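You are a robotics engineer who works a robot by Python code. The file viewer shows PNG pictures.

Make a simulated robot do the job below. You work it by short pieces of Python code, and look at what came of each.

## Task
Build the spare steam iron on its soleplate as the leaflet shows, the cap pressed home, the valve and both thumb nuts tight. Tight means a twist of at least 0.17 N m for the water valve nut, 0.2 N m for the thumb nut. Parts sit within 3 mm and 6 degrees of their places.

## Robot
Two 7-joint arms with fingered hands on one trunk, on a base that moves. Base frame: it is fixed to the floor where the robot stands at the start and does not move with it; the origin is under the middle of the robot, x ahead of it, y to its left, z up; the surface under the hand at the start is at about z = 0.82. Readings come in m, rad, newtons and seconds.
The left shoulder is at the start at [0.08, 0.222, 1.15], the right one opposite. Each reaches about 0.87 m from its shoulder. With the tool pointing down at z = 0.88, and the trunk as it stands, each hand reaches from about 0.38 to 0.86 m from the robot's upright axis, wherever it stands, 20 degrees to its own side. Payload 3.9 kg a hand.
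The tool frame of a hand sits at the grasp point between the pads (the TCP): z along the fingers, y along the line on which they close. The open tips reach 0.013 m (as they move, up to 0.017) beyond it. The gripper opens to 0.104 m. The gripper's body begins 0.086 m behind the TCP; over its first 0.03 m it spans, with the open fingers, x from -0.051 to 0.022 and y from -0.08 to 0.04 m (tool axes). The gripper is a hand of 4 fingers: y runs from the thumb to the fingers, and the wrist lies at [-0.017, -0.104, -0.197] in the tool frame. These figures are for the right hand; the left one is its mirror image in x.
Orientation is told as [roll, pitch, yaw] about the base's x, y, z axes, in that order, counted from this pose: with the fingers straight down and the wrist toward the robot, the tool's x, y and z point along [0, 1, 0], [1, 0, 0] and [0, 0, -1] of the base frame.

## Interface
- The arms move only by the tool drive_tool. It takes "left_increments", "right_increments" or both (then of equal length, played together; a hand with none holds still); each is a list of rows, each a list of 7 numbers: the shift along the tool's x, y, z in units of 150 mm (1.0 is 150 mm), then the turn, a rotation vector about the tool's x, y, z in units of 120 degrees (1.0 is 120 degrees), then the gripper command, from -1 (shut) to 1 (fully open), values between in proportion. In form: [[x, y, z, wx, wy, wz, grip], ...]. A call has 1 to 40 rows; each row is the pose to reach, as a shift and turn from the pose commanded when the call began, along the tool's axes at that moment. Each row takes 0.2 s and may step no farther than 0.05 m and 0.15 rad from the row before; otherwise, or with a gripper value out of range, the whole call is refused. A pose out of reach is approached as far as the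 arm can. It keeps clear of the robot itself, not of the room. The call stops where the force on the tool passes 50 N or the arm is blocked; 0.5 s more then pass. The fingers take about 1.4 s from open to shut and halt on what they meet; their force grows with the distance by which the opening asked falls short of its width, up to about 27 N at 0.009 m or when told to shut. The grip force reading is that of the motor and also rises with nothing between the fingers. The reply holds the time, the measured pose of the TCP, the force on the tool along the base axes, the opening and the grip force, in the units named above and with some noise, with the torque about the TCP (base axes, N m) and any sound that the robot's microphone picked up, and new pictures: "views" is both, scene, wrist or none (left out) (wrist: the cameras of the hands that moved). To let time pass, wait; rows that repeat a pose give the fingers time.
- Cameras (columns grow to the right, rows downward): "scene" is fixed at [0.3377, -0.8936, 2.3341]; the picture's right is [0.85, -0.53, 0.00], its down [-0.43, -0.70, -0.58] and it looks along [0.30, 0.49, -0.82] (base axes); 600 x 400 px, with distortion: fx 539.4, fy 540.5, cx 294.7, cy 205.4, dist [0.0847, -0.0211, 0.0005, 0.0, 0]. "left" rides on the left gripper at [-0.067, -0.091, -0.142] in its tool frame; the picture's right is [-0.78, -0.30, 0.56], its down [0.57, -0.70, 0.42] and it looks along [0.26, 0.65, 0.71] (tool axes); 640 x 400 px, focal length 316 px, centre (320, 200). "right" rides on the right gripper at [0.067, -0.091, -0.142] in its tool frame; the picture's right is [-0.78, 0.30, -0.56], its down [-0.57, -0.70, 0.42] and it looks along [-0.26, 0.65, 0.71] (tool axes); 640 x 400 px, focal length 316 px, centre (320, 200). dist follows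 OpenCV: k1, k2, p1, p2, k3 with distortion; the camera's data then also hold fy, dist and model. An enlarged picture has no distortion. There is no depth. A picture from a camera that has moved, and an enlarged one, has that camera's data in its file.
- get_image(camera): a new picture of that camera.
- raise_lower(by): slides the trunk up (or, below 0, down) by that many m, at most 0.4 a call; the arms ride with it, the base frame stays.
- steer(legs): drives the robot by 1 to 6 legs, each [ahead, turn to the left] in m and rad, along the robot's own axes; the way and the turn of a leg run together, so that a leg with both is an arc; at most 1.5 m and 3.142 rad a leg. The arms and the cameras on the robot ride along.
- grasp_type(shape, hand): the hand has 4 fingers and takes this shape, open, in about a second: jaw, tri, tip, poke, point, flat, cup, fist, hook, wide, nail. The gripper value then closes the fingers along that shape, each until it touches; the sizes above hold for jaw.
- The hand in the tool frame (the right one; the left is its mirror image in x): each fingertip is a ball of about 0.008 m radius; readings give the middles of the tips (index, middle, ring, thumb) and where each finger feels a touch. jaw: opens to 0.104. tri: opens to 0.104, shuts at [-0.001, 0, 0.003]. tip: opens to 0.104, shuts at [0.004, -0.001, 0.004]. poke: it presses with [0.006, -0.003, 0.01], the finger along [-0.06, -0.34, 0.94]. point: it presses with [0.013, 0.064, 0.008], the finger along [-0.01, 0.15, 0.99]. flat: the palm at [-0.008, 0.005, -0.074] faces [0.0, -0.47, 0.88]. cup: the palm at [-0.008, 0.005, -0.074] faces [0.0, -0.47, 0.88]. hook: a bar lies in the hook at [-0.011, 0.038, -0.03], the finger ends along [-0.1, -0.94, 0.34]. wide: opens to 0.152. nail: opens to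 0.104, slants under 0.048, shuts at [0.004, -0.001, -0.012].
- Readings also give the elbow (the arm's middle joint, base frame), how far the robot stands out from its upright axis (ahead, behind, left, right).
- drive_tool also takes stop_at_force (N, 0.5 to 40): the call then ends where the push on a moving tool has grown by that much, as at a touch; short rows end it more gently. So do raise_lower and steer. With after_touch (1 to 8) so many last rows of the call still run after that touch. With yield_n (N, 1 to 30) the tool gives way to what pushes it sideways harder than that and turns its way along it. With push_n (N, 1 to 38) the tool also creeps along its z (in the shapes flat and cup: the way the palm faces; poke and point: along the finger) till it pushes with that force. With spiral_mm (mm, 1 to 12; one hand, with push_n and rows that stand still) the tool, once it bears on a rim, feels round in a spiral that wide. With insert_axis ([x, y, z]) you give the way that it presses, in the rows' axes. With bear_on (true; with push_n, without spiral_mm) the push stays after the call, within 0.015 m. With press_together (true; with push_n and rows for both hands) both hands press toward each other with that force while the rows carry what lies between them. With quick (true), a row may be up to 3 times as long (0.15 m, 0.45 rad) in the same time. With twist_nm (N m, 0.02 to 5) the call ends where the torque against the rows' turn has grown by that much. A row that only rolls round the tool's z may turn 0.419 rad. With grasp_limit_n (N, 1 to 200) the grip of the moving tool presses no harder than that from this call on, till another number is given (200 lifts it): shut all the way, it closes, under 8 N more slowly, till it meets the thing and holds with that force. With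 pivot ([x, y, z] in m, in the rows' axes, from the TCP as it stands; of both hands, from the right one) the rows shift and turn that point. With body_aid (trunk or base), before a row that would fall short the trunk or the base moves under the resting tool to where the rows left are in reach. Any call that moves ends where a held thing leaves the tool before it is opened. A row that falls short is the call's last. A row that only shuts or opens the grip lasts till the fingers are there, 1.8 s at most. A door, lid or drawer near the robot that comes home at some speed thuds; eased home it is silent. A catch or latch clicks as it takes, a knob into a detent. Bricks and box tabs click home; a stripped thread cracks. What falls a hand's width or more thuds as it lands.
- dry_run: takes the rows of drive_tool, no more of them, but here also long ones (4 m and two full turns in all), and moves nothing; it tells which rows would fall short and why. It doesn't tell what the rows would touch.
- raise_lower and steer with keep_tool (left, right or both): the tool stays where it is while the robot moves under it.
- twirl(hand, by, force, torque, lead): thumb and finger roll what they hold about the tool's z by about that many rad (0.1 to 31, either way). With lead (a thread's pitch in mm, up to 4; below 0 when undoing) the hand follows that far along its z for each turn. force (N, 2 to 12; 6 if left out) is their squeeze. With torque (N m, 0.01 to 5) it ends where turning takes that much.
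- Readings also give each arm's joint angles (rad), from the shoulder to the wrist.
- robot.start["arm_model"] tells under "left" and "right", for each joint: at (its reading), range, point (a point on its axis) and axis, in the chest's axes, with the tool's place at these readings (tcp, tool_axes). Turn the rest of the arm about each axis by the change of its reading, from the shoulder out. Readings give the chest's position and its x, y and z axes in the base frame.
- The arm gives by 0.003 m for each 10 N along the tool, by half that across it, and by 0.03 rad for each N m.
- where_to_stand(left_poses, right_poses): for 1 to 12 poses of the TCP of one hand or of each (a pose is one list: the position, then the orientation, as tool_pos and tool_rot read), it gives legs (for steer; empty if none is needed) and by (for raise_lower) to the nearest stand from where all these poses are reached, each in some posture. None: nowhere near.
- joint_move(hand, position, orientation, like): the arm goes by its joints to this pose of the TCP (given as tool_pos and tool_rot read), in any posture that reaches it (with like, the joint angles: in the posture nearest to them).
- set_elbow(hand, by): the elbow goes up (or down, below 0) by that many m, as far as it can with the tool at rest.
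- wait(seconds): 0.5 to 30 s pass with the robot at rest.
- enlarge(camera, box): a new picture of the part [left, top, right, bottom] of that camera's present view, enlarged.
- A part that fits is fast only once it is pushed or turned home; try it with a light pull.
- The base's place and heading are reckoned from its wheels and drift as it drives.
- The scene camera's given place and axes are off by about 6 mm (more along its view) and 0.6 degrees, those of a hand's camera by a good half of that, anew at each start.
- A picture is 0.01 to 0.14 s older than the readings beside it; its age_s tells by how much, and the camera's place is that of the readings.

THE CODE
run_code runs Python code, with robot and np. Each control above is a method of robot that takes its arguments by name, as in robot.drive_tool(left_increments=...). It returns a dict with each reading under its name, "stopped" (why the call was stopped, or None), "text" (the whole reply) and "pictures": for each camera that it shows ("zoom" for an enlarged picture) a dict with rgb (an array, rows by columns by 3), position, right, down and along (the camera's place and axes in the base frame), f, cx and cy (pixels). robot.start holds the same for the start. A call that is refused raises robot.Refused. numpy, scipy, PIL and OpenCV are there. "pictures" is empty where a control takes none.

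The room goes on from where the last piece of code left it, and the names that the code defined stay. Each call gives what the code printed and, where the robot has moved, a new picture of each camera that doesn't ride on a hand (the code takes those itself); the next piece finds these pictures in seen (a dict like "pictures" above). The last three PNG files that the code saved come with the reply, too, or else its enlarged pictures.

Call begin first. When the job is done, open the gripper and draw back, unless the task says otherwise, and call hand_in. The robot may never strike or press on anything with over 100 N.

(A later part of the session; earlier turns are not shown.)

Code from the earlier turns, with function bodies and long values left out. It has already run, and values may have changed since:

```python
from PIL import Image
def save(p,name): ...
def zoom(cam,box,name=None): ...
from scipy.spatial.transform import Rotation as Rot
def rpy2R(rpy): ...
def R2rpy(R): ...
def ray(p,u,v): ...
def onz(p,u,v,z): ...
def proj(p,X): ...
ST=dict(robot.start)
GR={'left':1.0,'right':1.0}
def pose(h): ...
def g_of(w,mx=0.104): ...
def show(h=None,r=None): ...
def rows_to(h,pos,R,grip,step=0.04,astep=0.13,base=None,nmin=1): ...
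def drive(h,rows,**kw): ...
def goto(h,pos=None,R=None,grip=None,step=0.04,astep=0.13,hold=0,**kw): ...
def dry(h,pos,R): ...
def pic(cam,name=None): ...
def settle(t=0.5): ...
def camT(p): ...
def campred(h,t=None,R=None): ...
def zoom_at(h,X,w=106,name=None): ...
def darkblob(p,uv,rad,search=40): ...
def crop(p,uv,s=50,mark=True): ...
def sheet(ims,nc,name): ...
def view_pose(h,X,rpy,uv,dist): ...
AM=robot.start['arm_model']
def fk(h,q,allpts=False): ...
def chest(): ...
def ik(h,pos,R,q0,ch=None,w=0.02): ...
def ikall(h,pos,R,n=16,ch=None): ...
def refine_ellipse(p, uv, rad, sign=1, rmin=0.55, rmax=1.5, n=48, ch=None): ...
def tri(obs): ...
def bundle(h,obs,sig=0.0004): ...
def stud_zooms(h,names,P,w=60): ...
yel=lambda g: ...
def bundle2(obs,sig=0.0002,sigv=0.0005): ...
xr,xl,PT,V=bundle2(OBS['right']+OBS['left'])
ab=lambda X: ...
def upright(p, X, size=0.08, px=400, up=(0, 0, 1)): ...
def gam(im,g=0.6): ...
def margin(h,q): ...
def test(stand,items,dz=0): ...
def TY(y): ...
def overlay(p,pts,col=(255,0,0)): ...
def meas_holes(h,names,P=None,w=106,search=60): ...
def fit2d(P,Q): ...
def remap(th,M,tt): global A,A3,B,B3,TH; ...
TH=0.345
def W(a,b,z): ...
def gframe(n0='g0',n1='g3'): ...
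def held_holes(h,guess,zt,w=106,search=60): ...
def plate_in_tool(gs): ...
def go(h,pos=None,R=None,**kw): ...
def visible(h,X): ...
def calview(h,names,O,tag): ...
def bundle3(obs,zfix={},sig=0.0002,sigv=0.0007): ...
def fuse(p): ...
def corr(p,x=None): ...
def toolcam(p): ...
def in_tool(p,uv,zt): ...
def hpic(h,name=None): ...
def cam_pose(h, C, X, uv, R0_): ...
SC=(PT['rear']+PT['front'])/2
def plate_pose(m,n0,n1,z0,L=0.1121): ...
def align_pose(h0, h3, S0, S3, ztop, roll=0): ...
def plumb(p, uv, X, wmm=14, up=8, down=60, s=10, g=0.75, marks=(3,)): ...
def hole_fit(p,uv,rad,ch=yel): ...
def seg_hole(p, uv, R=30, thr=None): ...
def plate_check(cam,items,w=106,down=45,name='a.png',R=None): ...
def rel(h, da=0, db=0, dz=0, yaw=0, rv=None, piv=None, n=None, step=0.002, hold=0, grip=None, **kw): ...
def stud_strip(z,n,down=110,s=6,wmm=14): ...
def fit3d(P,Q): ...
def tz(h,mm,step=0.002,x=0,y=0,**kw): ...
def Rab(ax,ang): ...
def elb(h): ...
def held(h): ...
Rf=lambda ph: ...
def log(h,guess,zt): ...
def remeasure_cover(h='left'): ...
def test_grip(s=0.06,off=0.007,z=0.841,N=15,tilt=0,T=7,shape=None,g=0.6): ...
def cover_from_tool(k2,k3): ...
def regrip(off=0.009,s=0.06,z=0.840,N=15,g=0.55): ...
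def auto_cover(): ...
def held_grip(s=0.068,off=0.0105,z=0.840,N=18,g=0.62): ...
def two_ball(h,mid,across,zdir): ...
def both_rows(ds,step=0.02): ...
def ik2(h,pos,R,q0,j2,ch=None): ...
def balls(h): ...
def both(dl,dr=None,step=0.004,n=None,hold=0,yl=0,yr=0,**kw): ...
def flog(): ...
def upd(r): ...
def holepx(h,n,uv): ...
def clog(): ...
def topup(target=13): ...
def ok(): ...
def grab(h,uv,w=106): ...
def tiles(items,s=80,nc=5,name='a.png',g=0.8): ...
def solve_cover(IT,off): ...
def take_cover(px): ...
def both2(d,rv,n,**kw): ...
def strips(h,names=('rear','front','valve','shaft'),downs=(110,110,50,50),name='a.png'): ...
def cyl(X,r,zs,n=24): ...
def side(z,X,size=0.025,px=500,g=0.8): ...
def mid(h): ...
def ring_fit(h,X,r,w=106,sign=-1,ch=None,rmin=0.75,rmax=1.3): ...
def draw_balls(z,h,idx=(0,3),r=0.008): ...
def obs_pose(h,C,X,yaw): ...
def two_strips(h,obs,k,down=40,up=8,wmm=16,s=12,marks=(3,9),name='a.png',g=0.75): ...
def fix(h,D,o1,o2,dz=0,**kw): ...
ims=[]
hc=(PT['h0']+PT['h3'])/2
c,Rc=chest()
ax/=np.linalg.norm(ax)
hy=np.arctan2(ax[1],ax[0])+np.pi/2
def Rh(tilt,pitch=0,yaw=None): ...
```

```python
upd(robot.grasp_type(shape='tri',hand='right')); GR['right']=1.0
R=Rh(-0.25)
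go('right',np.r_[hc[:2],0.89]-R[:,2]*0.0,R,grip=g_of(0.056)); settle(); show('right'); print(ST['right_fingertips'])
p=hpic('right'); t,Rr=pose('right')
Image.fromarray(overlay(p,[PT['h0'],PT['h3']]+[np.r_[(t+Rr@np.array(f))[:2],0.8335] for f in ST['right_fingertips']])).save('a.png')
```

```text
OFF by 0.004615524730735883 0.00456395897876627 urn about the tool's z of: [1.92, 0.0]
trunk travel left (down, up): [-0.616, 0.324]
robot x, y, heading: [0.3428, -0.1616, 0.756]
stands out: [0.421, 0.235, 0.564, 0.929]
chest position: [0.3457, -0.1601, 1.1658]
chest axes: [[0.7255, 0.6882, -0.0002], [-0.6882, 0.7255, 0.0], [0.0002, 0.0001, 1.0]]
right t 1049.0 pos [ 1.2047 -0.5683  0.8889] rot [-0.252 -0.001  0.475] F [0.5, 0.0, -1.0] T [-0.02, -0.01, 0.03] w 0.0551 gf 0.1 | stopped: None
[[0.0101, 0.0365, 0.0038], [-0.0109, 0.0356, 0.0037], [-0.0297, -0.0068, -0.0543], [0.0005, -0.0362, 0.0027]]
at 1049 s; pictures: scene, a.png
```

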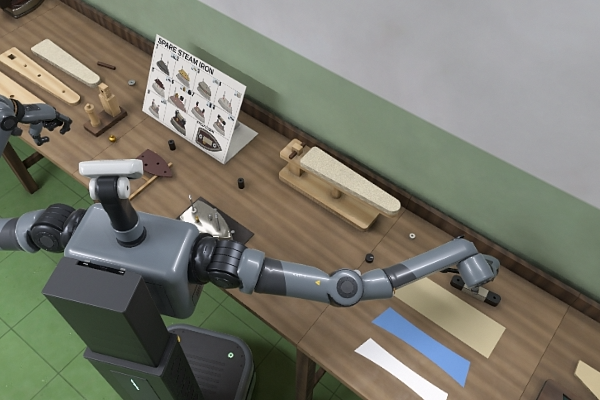

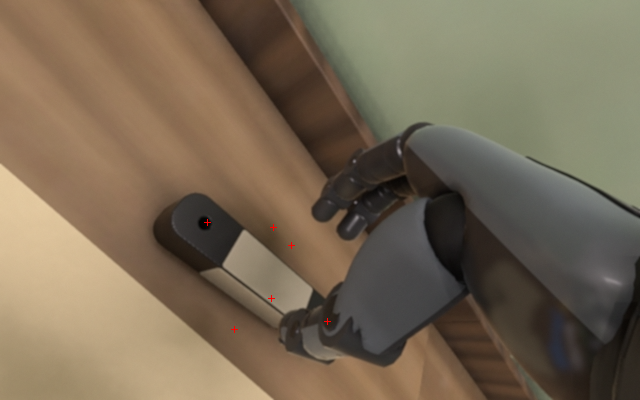

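```python
go('right',np.r_[hc[:2],0.85],R,step=0.015); settle()
t,_=pose('right'); print(ab(t-hc),t[2])
d=ab(hc-t)*1000
rel('right',d[0],d[1],(0.838-t[2])*1000,stop_at_force=4); show('right')
drive('right',[[0,0,0,0,0,0,-1]]*2,grasp_limit_n=22); show('right'); print(ST['right_fingertips'],ST.get('right_touch'))
rel('right',0,0,8); settle(1); show('right'); print(ST['right_mean force'],ST.get('right_touch'))
p=hpic('right','a.png')
```

```text
[-0.0008 -0.0005] 0.851
right t 1053.7 pos [ 1.2041 -0.5719  0.839 ] rot [-0.251 -0.002  0.484] F [-1.0, 0.4, -0.4] T [0.02, 0.02, 0.01] w 0.0551 gf 0.1 | stopped: None
right t 1056.1 pos [ 1.2043 -0.5718  0.839 ] rot [-0.251 -0.002  0.484] F [0.0, 0.9, 0.1] T [0.01, 0.0, -0.03] w 0.0219 gf 21.8 | stopped: None
[[0.0081, 0.0178, 0.0034], [-0.0109, 0.0186, 0.0045], [-0.0304, -0.0065, -0.062], [-0.0004, -0.0223, 0.002]] [[0.0081, 0.0131, 0.0038], [-0.0111, 0.0134, 0.0044], None, [0.0003, -0.017, 0.0028]]
right t 1058.5 pos [ 1.2057 -0.5713  0.8428] rot [-0.249  0.     0.484] F [-0.1, 0.1, -1.5] T [0.02, 0.04, 0.01] w 0.0219 gf 22.6 | stopped: None
[-0.23, 0.19, -1.36] [[0.0087, 0.0137, 0.0042], [-0.0111, 0.0125, 0.0039], None, [0.0002, -0.0173, 0.003]]
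at 1058 s; pictures: scene, a.png
```

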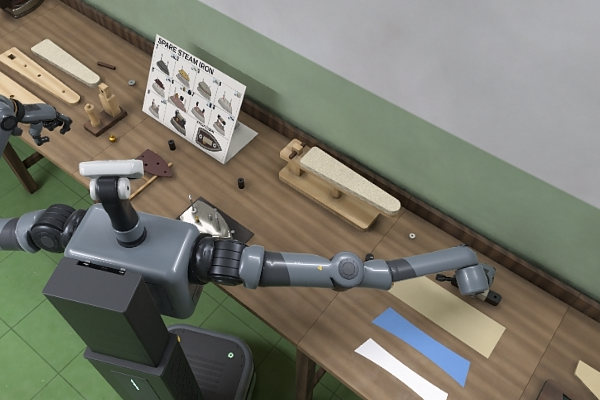

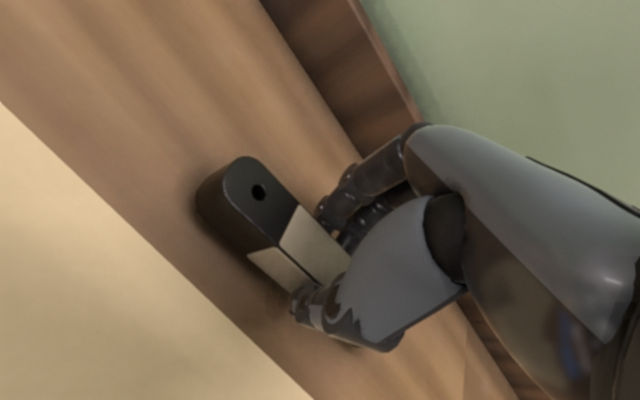

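```python
rel('right',-20,30,55,step=0.006); print(held('right')); show('right')
s=seen['scene']
for uv in [(357,345),(372,338),(372,320),(390,308),(388,290),(408,265),(357,273),(370,258),(412,236),(253,234),(223,266),(364,229),(381,212)]:
    print(uv,ab(onz(s,*uv,0.8205)))
for tgt in [(0.64,-0.60),(0.66,-0.55),(0.62,-0.64)]:
    print(tgt,dry('right',W(*tgt,0.84),R)[:200])
```

```text
True
right t 1061.1 pos [ 1.1774 -0.5502  0.9006] rot [-0.251 -0.002  0.484] F [0.0, -0.6, -0.5] T [-0.02, 0.01, 0.03] w 0.0219 gf 21.4 | stopped: None
(357, 345) [ 0.5679 -0.7458]
(372, 338) [ 0.6121 -0.7684]
(372, 320) [ 0.6586 -0.7383]
(390, 308) [ 0.7241 -0.7599]
(388, 290) [ 0.771  -0.7237]
(408, 265) [ 0.884 -0.727]
(357, 273) [ 0.761 -0.616]
(370, 258) [ 0.8313 -0.6186]
(412, 236) [ 0.9852 -0.6816]
(253, 234) [ 0.6698 -0.2641]
(223, 266) [ 0.5208 -0.2665]
(364, 229) [ 0.9113 -0.5426]
(381, 212) [ 1.0037 -0.5501]
(0.64, -0.6) every row is in reach
right fingertips at the last pose, as now bent (base frame): [[0.821, -0.325, 0.835], [0.829, -0.341, 0.84], [0.809, -0.353, 0.91], [0.788, -0.35, 0.838]]
(0.66, -0.55) right hand would fall short: row 7, 8 (row 7: joint 1, 4 at its end (1 is at the shoulder); short by 0.037 m and 0.0 rad; the last pose is in reach with the trunk moved by 0.05 m; with body_aid the ro
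(0.62, -0.64) every row is in reach
right fingertips at the last pose, as now bent (base frame): [[0.816, -0.369, 0.835], [0.824, -0.386, 0.84], [0.804, -0.398, 0.91], [0.783, -0.394, 0.838]]
at 1061 s; pictures: scene
```

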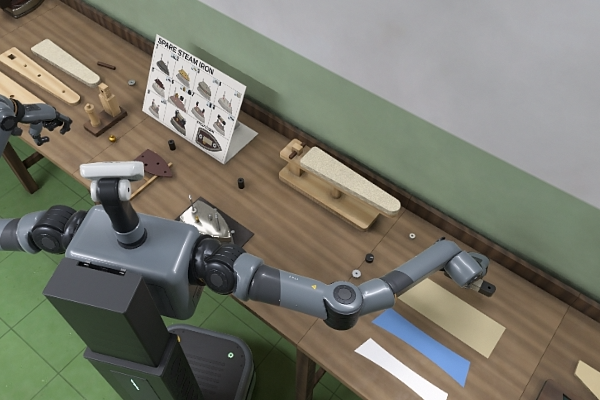

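```python
go('right',W(0.76,-0.80,0.90),R,step=0.015); print(held('right'),ST['right_elbow'],ST['right_joint angles'])
assert held('right')
go('right',W(0.635,-0.64,0.89),R,step=0.015); print(held('right'),ST['right_elbow'],ST['right_joint angles'])
assert held('right')
go('right',W(0.635,-0.64,0.85),R,step=0.008); settle(); show('right')
p=hpic('right','a.png')
```

```text
True [0.5375, -0.5467, 1.0403] [-0.88, 0.75, 0.89, 2.082, 1.005, -1.068, -0.148]
True [0.7872, -0.0719, 1.1648] [1.543, 0.269, 2.1, 2.505, -0.717, -1.696, -2.302]
right t 1072.1 pos [ 0.8204 -0.38    0.8493] rot [-0.248  0.003  0.481] F [0.2, 0.0, -0.4] T [-0.01, -0.02, -0.01] w 0.0222 gf 23.0 | stopped: None
at 1072 s; pictures: scene, a.png
```

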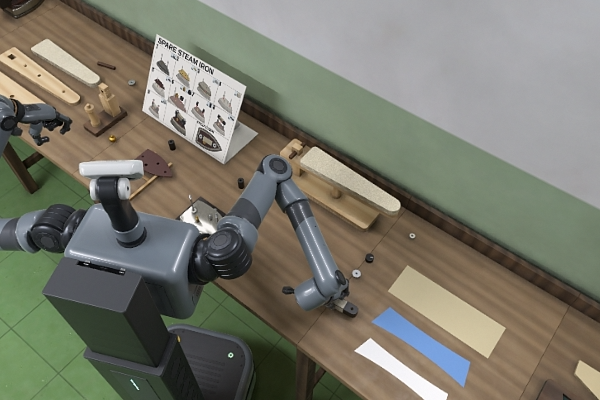

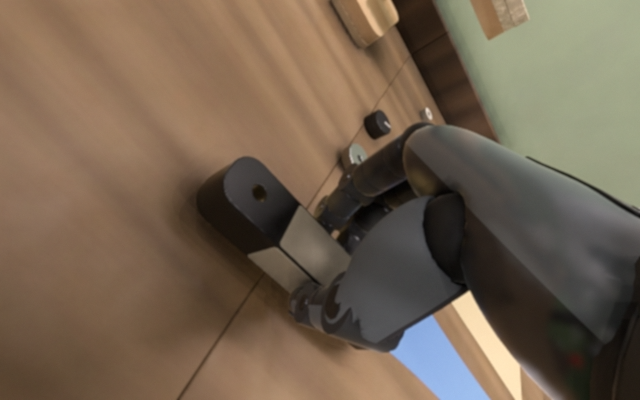

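```python
r=rel('right',0,0,-14,step=0.001,stop_at_force=2.5); show('right')
drive('right',[[0,0,0,0,0,0,g_of(0.05)]]*2); show('right')
t,R=pose('right'); print(ab(t))
rel('right',0,0,60,step=0.01); show('right'); print(ST['right_elbow'],ST['right_joint angles'])
p=hpic('right','a.png')
```

```text
STOPPED: stopped in row 13 (right hand): the force on the tool changed by as much as was asked; the commanded pose now lies on th
right t 1075.2 pos [ 0.8205 -0.3799  0.8385] rot [-0.248  0.003  0.481] F [0.1, -0.1, -1.9] T [0.02, -0.01, -0.01] w 0.0221 gf 22.2 | stopped: stopped in row 13 (right hand): the force on the tool changed by as much as was asked; the commanded pose now lies on the row's line, as far along as the tool got
right t 1076.8 pos [ 0.8206 -0.3807  0.8368] rot [-0.248  0.003  0.481] F [-0.3, 0.0, -1.1] T [0.02, 0.01, -0.02] w 0.0494 gf 0.0 | stopped: None
[ 0.6367 -0.6426]
right t 1079.0 pos [ 0.8187 -0.3806  0.8969] rot [-0.248  0.003  0.481] F [1.0, 0.0, 0.3] T [-0.01, 0.02, 0.01] w 0.0496 gf 0.1 | stopped: None
[0.7872, -0.0715, 1.1651] [1.541, 0.265, 2.079, 2.506, -0.731, -1.705, -2.29]
at 1079 s; pictures: scene, a.png
```

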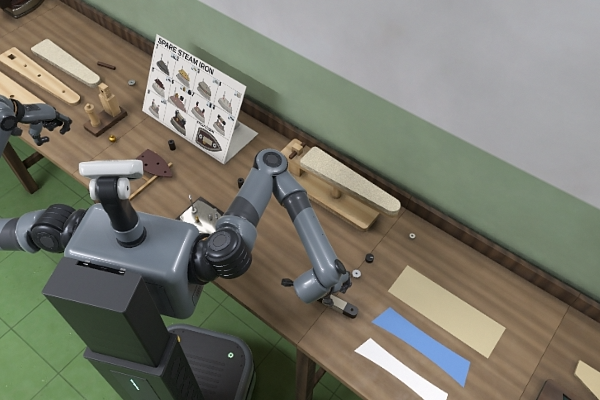

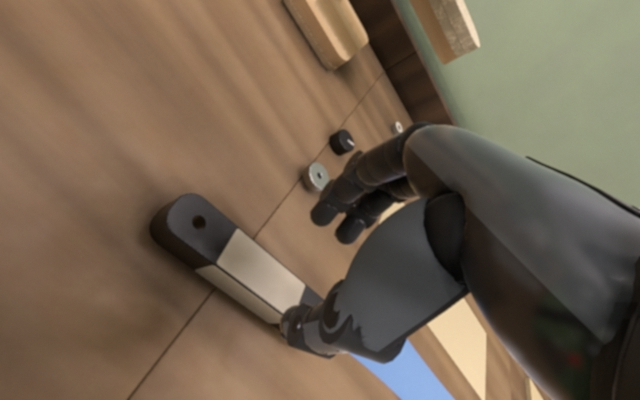

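```python
pA=p
t,R=pose('right')
PT['h0']=W(0.6367,-0.6426,0.8468)-ax*0.056; PT['h3']=W(0.6367,-0.6426,0.8468)+ax*0.056
go('right',W(0.68,-0.74,1.06),R,step=0.03); settle(); print(ST['right_elbow'],ST['right_joint angles'])
pB=hpic('right','a.png')
q0=np.array(ST['right_joint angles'])
tgt=W(0.76,-0.80,1.08); Rt=rpy2R(TY(0.1))
for j2 in [0.9,1.2]:
    q1=ik2('right',tgt,Rt,np.array([-0.5,1.1,1.0,1.6,1.2,-1.2,-0.1]),j2); print(np.round(q1,2))
c,Rc=chest()
for s_ in np.linspace(0,1,9):
    q=q0+(q1-q0)*s_; tt,_=fk('right',q); X=c+Rc@tt; print(np.round(ab(X),3),round(X[2],3))
```

```text
[0.8118, -0.1382, 1.2672] [1.765, 0.574, 1.609, 2.096, -1.218, -1.717, -2.086]
[-0.28  0.9   1.29  1.9   1.14 -1.9  -0.2 ]
[-1.15  1.06  1.4   1.9   1.67 -1.27 -0.1 ]
[ 0.68  -0.741] 1.061
[ 0.668 -0.836] 1.065
[ 0.654 -0.916] 1.105
[ 0.657 -0.964] 1.166
[ 0.687 -0.972] 1.221
[ 0.733 -0.947] 1.24
[ 0.773 -0.902] 1.214
[ 0.784 -0.85 ] 1.152
[ 0.76 -0.8 ] 1.08
at 1081 s; pictures: scene, a.png
```

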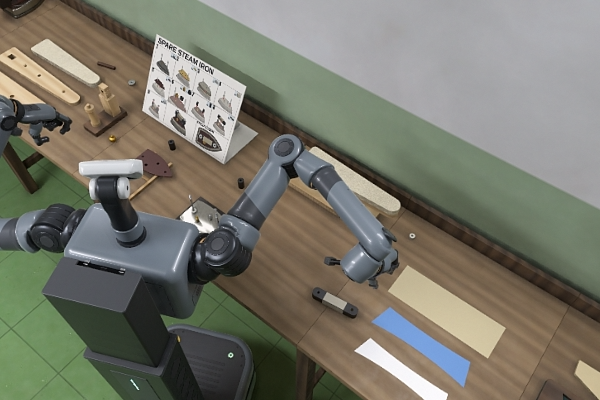

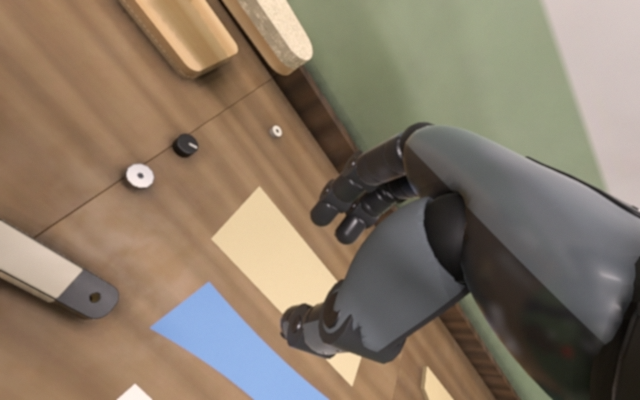

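```python
qa,qb=corr(pA),corr(pB)
for n,a_,b_ in [('board corner',(446,63),(285,76)),('board far',(479,48),(312,57)),('base corner',(333,71),(192,79)),('nut',(319,176),(140,176)),('cap',(346,140),(187,143)),('spR',(399,127),(277,131))]:
    X,e=tri([(qa,a_),(qb,b_)]); print(n,np.round(ab(X),4),round(X[2],4),e)
tgt=W(0.80,-0.82,1.08)
q1=ik2('right',tgt,Rt,np.array([-0.5,1.1,1.0,1.6,1.2,-1.2,-0.1]),1.0); print(np.round(q1,2))
r=upd(robot.joint_move(hand='right',position=list(map(float,tgt)),orientation=TY(0.1),like=list(map(float,q1)))); show('right'); print(ST['right_elbow'],ST['right_joint angles'])
```

```text
board corner [ 0.9415 -0.6454] 0.9353 [0.0016 0.0016]
board far [ 0.9602 -0.6497] 0.9703 [0.0017 0.0017]
base corner [ 0.9145 -0.5774] 0.8235 [0.0005 0.0005]
nut [ 0.7571 -0.6396] 0.8332 [0.0001 0.0001]
cap [ 0.8291 -0.6404] 0.836 [0.0002 0.0002]
spR [ 0.9841 -0.7051] 0.8313 [0.0004 0.0004]
[-0.22  1.    1.21  1.72  1.1  -1.83 -0.24]
right t 1085.8 pos [ 1.0344 -0.4905  1.08  ] rot [0.001 0.003 0.46 ] F [-0.2, -0.9, -0.3] T [0.05, -0.02, -0.02] w 0.0494 gf 0.0 | stopped: None
[0.6588, -0.5327, 1.0753] [-0.536, 1.086, 1.23, 1.721, 1.33, -1.621, -0.169]
at 1086 s; pictures: scene
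```

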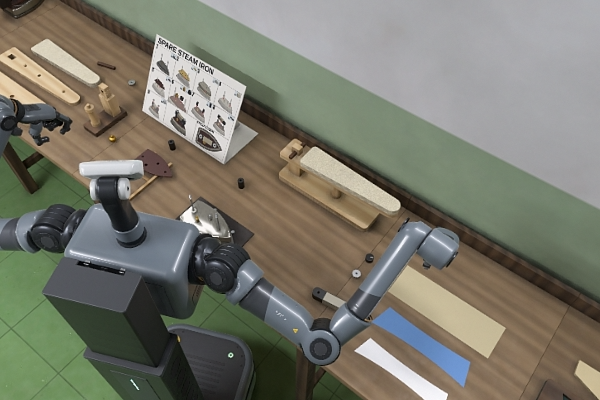

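```python
PT['spR']=W(0.9841,-0.7051,0.8305); PT['cap']=W(0.8291,-0.6404,0.838); PT['nutR']=W(0.7571,-0.6396,0.8332)
upd(robot.grasp_type(shape='nail',hand='right')); GR['right']=1.0
print(dry('right',W(0.984,-0.705,0.816),TY(0.35))[:200])
go('right',W(0.95,-0.80,1.0),TY(0.35),grip=g_of(0.032)); 
go('right',W(0.975,-0.775,0.87),TY(0.35),step=0.02); settle(); show('right'); print(ST['right_fingertips'],ST['right_elbow'])
p=hpic('right','a.png'); z=zoom_at('right',PT['spR']); Image.fromarray(overlay(z,cyl(PT['spR'],0.009,[0.8305]))).save('b.png')
```

```text
every row is in reach
right fingertips at the last pose, as now bent (base frame): [[1.207, -0.271, 0.814], [1.175, -0.328, 0.86], [1.184, -0.345, 0.87], [1.124, -0.357, 0.815]]
right t 1090.8 pos [ 1.1848 -0.3868  0.871 ] rot [ 0.002 -0.007  0.703] F [-0.8, -0.8, 0.5] T [-0.01, 0.0, 0.05] w 0.0329 gf 0.0 | stopped: None
[[0.0092, 0.0232, -0.0114], [-0.0105, -0.0036, -0.0455], [-0.0303, -0.006, -0.0538], [0.0008, -0.0249, -0.0144]] [0.7646, -0.4427, 1.063]
at 1091 s; pictures: scene, a.png, b.png
```

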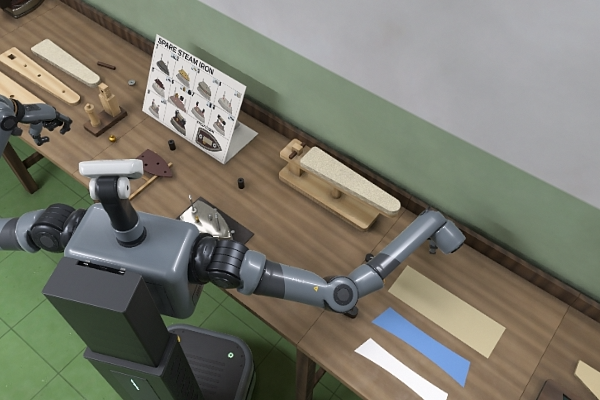

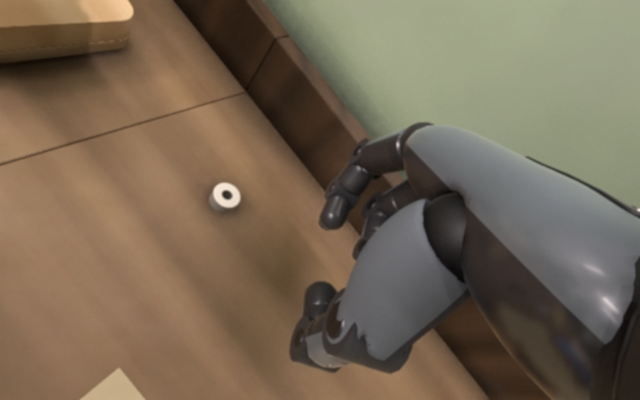

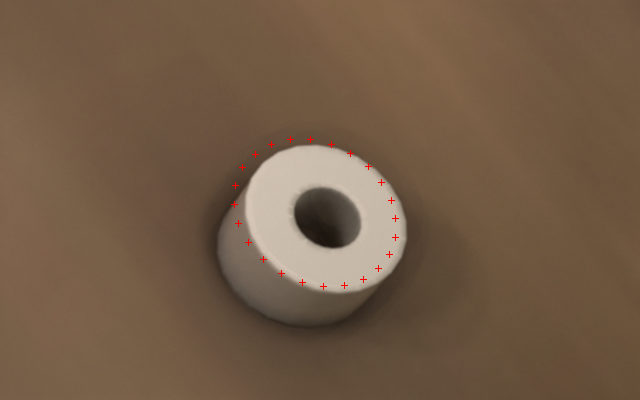

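```python
PT['spR']=onz(corr(z),327,218,0.8305); print(ab(PT['spR']))
Rn=rpy2R(TY(0.35)); m=mid('right'); m[2]=0
go('right',np.r_[(PT['spR']-Rn@m)[:2],0.842],Rn,step=0.008,stop_at_force=4); settle(); show('right')
z=zoom_at('right',PT['spR'],w=160); t,Rr=pose('right')
Image.fromarray(overlay(z,cyl(PT['spR'],0.009,[0.8305])+[np.r_[(t+Rr@mid('right'))[:2],0.8305]])).save('b.png'); p=hpic('right','a.png')
```

```text
[ 0.9846 -0.7063]
right t 1094.5 pos [ 1.1728 -0.323   0.844 ] rot [ 0.    -0.003  0.708] F [-0.5, -0.3, 0.9] T [0.0, -0.01, 0.01] w 0.0329 gf 0.1 | stopped: None
at 1095 s; pictures: scene, b.png, a.png
```

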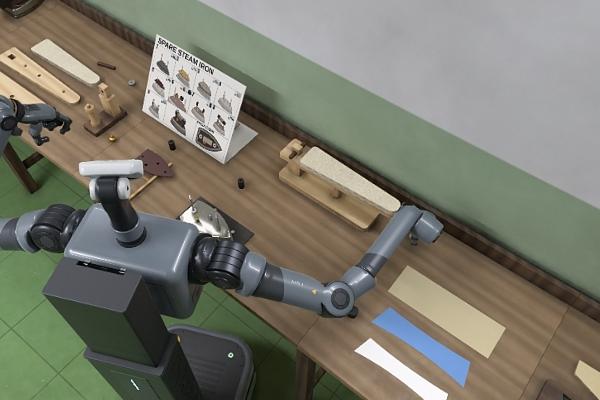

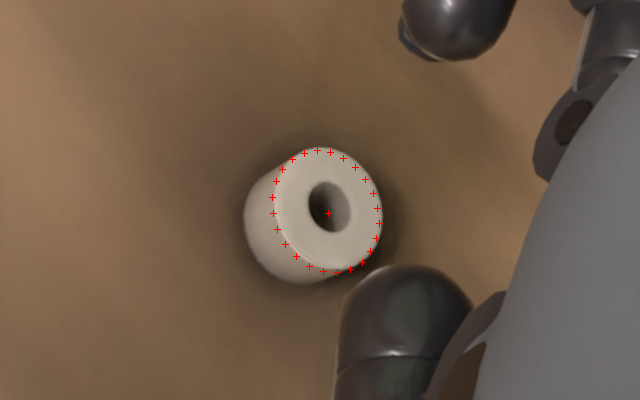

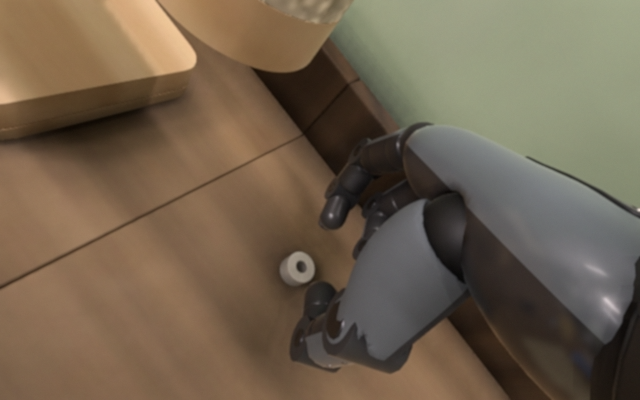

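```python
X=onz(corr(z),329,207,0.8305); d=ab(X-(t+Rr@mid('right')))*1000; print(d)
rel('right',d[0],d[1],-18,step=0.004,stop_at_force=4); 
r=rel('right',0,0,-14,step=0.0015,stop_at_force=2.5); show('right')
drive('right',[[0,0,0,0,0,0,-1]]*3,grasp_limit_n=6,push_n=3); show('right'); print(ST['right_fingertips'],ST.get('right_touch'))
rel('right',0,0,20,step=0.005); settle(); show('right'); print(ST['right_fingertips'],ST.get('right_touch'))
t,Rr=pose('right'); k=mid('right'); k[2]=-0.0135
z=zoom_at('right',t+Rr@k,w=130,name='a.png')
```

```text
[0.8022 0.4689]
STOPPED: stopped in row 10 (right hand): the force on the tool changed by as much as was asked; the commanded pose now lies on th
right t 1098.5 pos [ 1.174  -0.3215  0.8153] rot [-0.002  0.002  0.711] F [0.3, 0.4, 1.5] T [0.03, -0.05, -0.02] w 0.0328 gf 0.0 | stopped: stopped in row 10 (right hand): the force on the tool changed by as much as was asked; the commanded pose now lies on the row's line, as far along as the tool got
right t 1100.6 pos [ 1.174  -0.3212  0.8149] rot [-0.002  0.002  0.709] F [0.1, -0.4, 2.8] T [0.06, 0.01, 0.02] w 0.0128 gf 6.6 | stopped: None
[[0.0084, 0.0104, -0.012], [-0.0114, -0.0027, -0.0546], [-0.03, -0.0068, -0.0609], [-0.0001, -0.0168, -0.0135]] [[0.006, 0.0071, -0.0108], None, None, [0.0038, -0.0115, -0.0116]]
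right t 1102.3 pos [ 1.1733 -0.322   0.8347] rot [-0.002  0.002  0.711] F [-0.7, 0.7, 0.1] T [0.0, 0.02, -0.01] w 0.0111 gf 5.6 | stopped: None
[[0.0084, 0.0104, -0.012], [-0.0112, -0.0019, -0.0578], [-0.0303, -0.0049, -0.0644], [0.0, -0.0167, -0.0135]] [[0.0068, 0.0065, -0.0109], None, None, [0.0027, -0.0111, -0.0129]]
at 1102 s; pictures: scene, a.png
```

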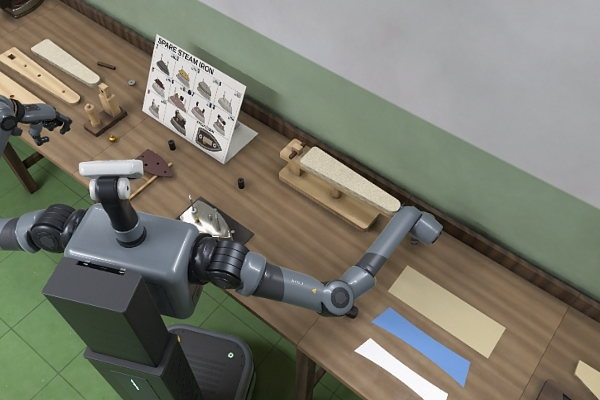

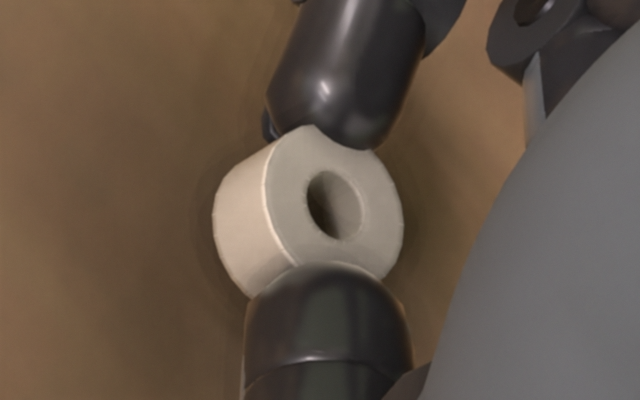

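```python
rel('right',-15,-70,15,step=0.008); assert held('right')
go('right',W(0.84,-0.78,1.0),TY(0.35),step=0.015); assert held('right')
r=upd(robot.steer(legs=[[0,-0.45]],keep_tool='right')); print(r['stopped'],ST['robot x, y, heading'],held('right'))
r=upd(robot.steer(legs=[[-0.20,0]])); print(r['stopped'],ST['robot x, y, heading'],ab(np.array(ST['robot x, y, heading'])),held('right')); show()
print(ST['right_joint angles'],ST['left_joint angles'],ab(pose('right')[0]),ab(pose('left')[0]))
```

```text
None [0.3389, -0.1611, 0.322] True
None [0.1582, -0.222, 0.315] [ 0.071  -0.2632] True
left t 1114.7 pos [0.375  0.2761 1.1275] rot [ 0.004  0.005 -0.141] F [-0.2, -0.7, -0.7] T [0.02, -0.03, 0.02] w 0.0323 gf 0.0 | stopped: None
right t 1114.7 pos [ 0.8731 -0.4951  0.9996] rot [ 0.001 -0.005  0.71 ] F [0.0, -1.6, -0.4] T [-0.02, 0.05, 0.0] w 0.0111 gf 6.1 | stopped: None
[0.389, 1.332, -0.089, 1.576, 1.52, -1.223, -0.25] [-0.328, 1.187, 1.065, 2.311, 1.794, -1.695, 0.016] [ 0.6461 -0.7681] [0.4477 0.1283]
at 1115 s; pictures: scene
```

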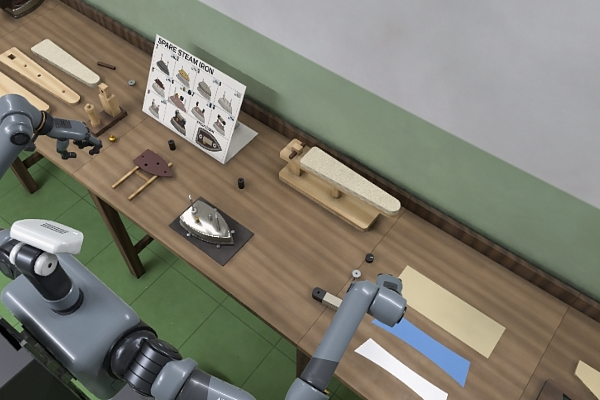

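```python
pl,Rl=cam_pose('left',W(0.52,0.20,1.12),SC,(450,170),rpy2R(TY(-1.2))); print(ab(pl),pl[2],R2rpy(Rl))
go('left',pl,Rl)
go('right',W(0.60,-0.30,1.02),TY(0.6),step=0.02); settle(); print(held('right'),ST['right_joint angles'],ST['left_joint angles'])
ims=[]; Z={}
for h in ['left','right']:
    for n in ['rear','front']:
        Z[h,n]=zoom_at(h,PT[n],w=106); ims.append(overlay(Z[h,n],[PT[n]]))
sheet(ims,2,'a.png')
```

```text
[0.6333 0.0805] 1.043678130999063 [-0.0841 -0.5606 -0.7969]
True [0.939, 0.796, -0.742, 2.152, 0.962, -1.452, 0.67] [0.351, 1.012, 0.283, 1.517, 2.053, -1.545, -0.894]
at 1123 s; pictures: scene, a.png
```

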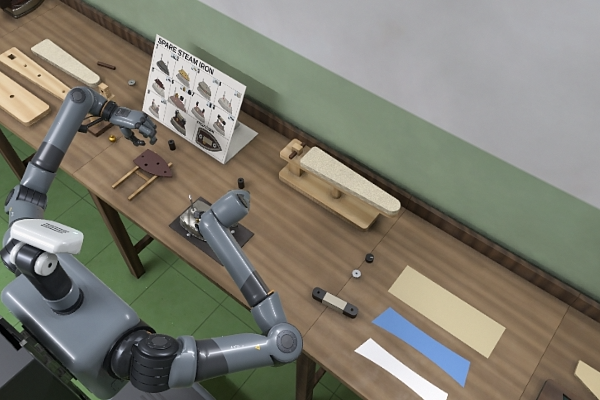

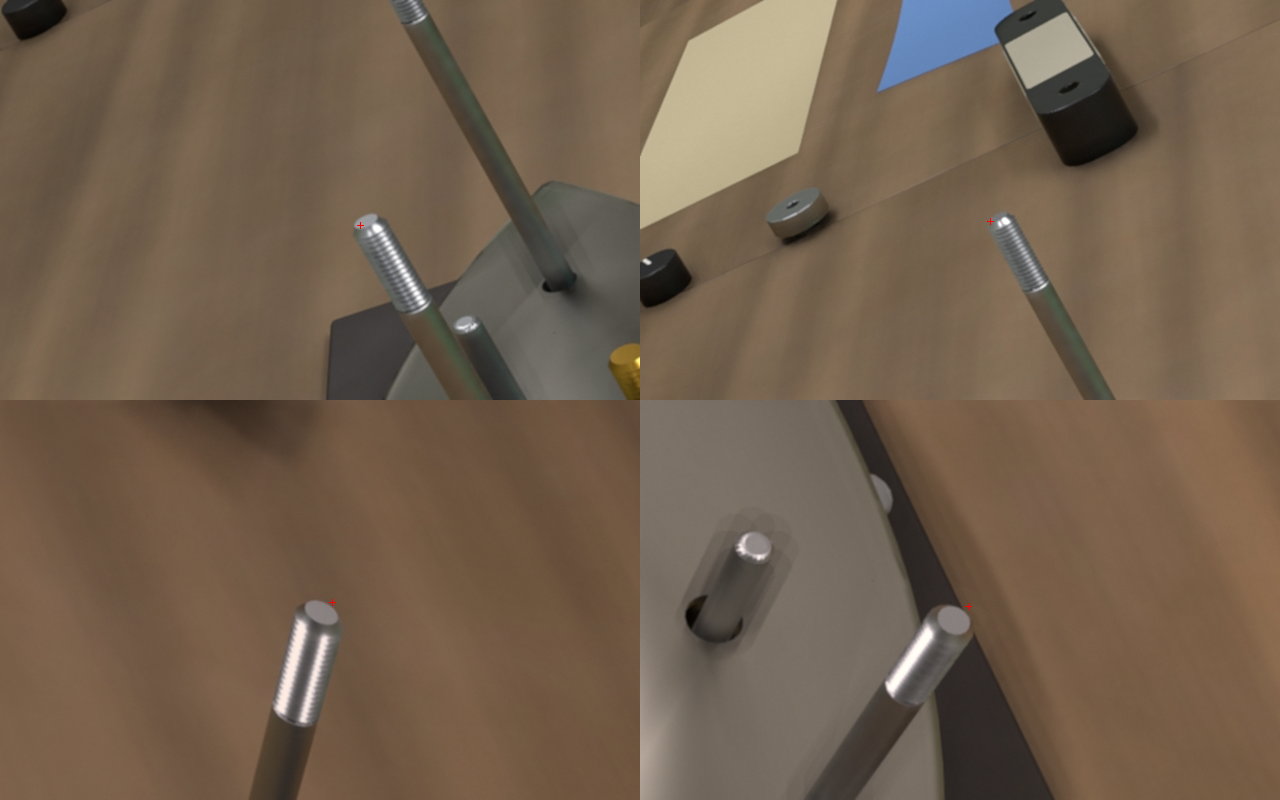

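```python
new={}
for n,ul,ur in [('rear',(367,220),(321,212)),('front',(361,216),(313,222))]:
    X,e=tri([(corr(Z['left',n]),ul),(corr(Z['right',n]),ur)]); print(n,ab(X),X[2],e,ab(X-PT[n]))
    new[n]=X
dd=(new['rear']+new['front']-PT['rear']-PT['front'])/2; dd[2]=0
for k_ in PT: PT[k_]=PT[k_]+dd
SC=(PT['rear']+PT['front'])/2
t,Rr=pose('right'); k=mid('right'); k[2]=-0.0145
z=zoom_at('right',t+Rr@k,w=130); 
Image.fromarray(overlay(z,[t+Rr@k])).save('b.png'); zsp=z
```

```text
rear [ 0.6023 -0.0997] 0.9580347216979395 [0.0004 0.0004] [-0.0014 -0.0012]
front [ 0.6013 -0.2117] 0.9579150050832993 [0.0002 0.0002] [-0.0023 -0.0013]
at 1123 s; pictures: b.png
```

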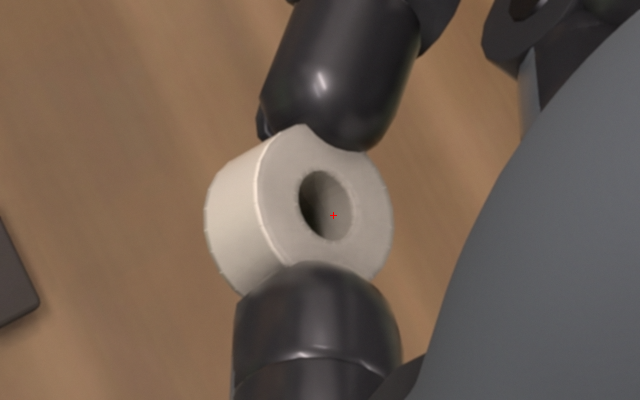

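```python
ksp=in_tool(zsp,(326,205),-0.015); print(ksp,mid('right'))
Rn=rpy2R(TY(0.6))
tgt=PT['front']+[0,0,0.018]-Rn@ksp
go('right',tgt+[0,0,0.025],Rn,step=0.012); go('right',tgt,Rn,step=0.005,stop_at_force=3); settle(); show('right')
D=two_strips('right','left',ksp)
```

```text
[ 0.0055 -0.0042 -0.015 ] [ 0.0039 -0.0037 -0.0122]
right t 1127.4 pos [0.6436 0.0105 0.9595] rot [ 0.002 -0.002  0.954] F [0.4, -0.9, -0.4] T [-0.05, 0.0, 0.0] w 0.0105 gf 5.8 | stopped: None
dirs [array([-0.9826, -0.1856]), array([-0.0237, -0.9997])]
at 1127 s; pictures: scene, a.png
```

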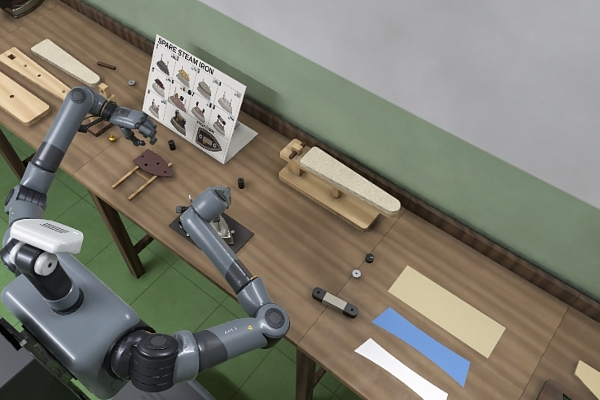

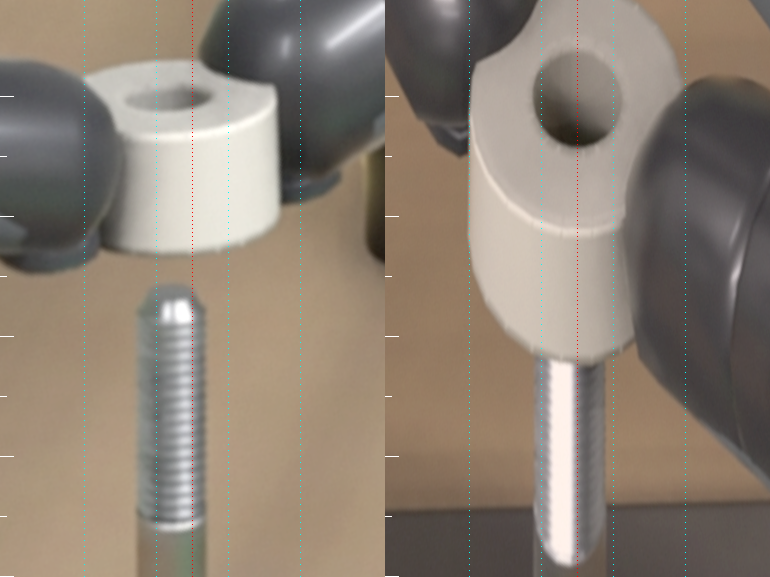

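```python
fix('right',D,0.25,-0.6,dz=-3); settle()
r=rel('right',0,0,-16,step=0.001,stop_at_force=2); settle(); show('right'); print(held('right'))
D=two_strips('right','left',ksp)
```

```text
shift [-0.3694  0.6089]
STOPPED: stopped in row 16 (right hand): the force on the tool changed by as much as was asked; the commanded pose now lies on th
right t 1132.9 pos [0.6442 0.0131 0.9416] rot [ 0.002 -0.004  0.954] F [-0.3, 0.0, 0.3] T [-0.01, -0.05, 0.0] w 0.0108 gf 6.3 | stopped: None
True
dirs [array([-0.9817, -0.1904]), array([-0.0242, -0.9997])]
at 1133 s; pictures: scene, a.png
```

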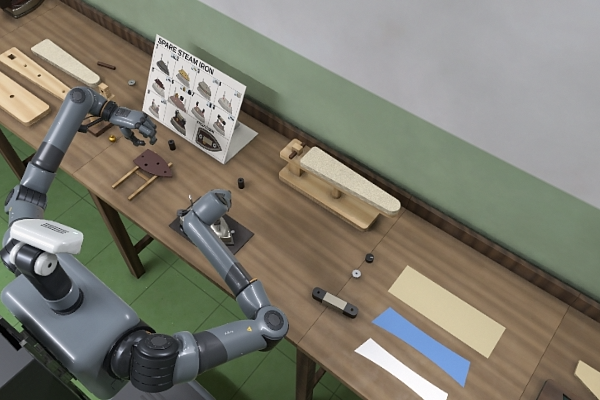

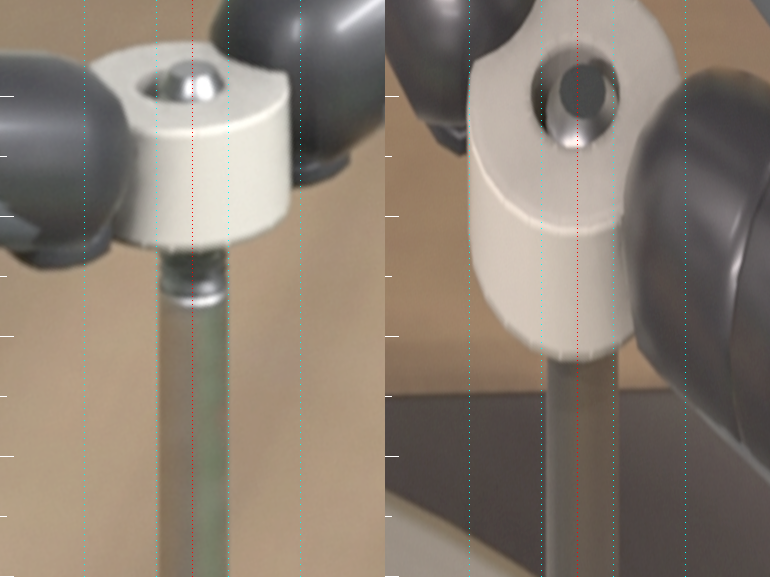

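```python
fix('right',D,0.9,0.5); settle()
t,_=pose('right')
r=rel('right',0,0,(0.879-t[2])*1000,step=0.003,stop_at_force=3); settle(); show('right'); print(held('right'))
D=two_strips('right','left',ksp)
```

```text
shift [-0.8236 -0.4802]
right t 1138.8 pos [0.6447 0.0121 0.8795] rot [ 0.002 -0.004  0.954] F [0.5, 0.2, 0.0] T [-0.02, -0.03, 0.01] w 0.0108 gf 5.9 | stopped: None
True
dirs [array([-0.9818, -0.1899]), array([-0.0242, -0.9997])]
at 1139 s; pictures: scene, a.png
```

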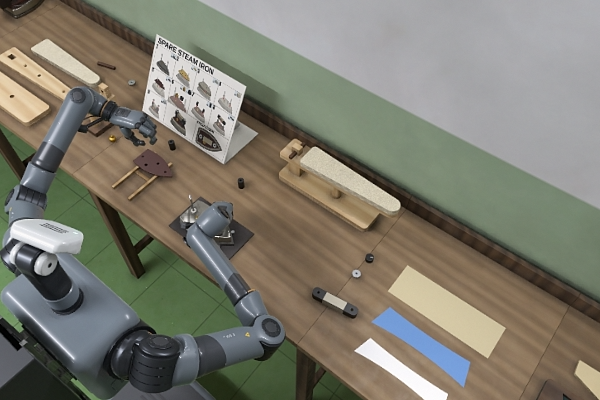

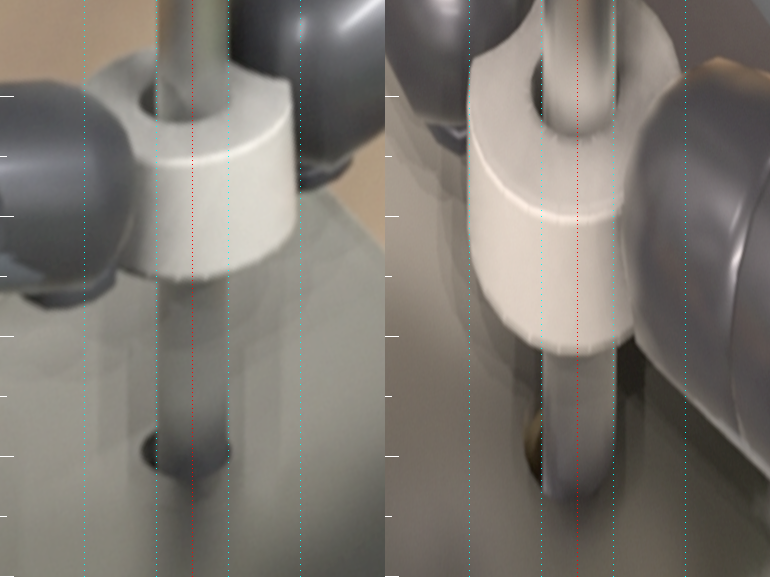

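```python
drive('right',[[0,0,0,0,0,0,g_of(0.032)]]*3); show('right')
rel('right',0,0,115,step=0.008,stop_at_force=4); show('right')
pr,Rr_=obs_pose('right',W(0.49,-0.50,1.06),PT['rear'],1.4)
go('right',W(0.60,-0.33,1.03),None); go('right',pr,Rr_); settle(); print(ST['right_joint angles'])
strips('right',name='a.png'); strips('left',name='b.png')
```

```text
right t 1140.5 pos [0.6448 0.0122 0.8794] rot [ 0.002 -0.002  0.954] F [0.6, 1.0, -0.6] T [0.04, -0.03, 0.0] w 0.0315 gf 0.1 | stopped: None
right t 1145.5 pos [0.6439 0.0109 0.9948] rot [ 0.002 -0.004  0.954] F [-1.7, 0.1, -0.3] T [0.04, 0.01, 0.01] w 0.0315 gf 0.0 | stopped: None
[0.337, 0.848, -0.159, 2.047, 1.859, -0.883, -0.777]
at 1149 s; pictures: scene, a.png, b.png
```

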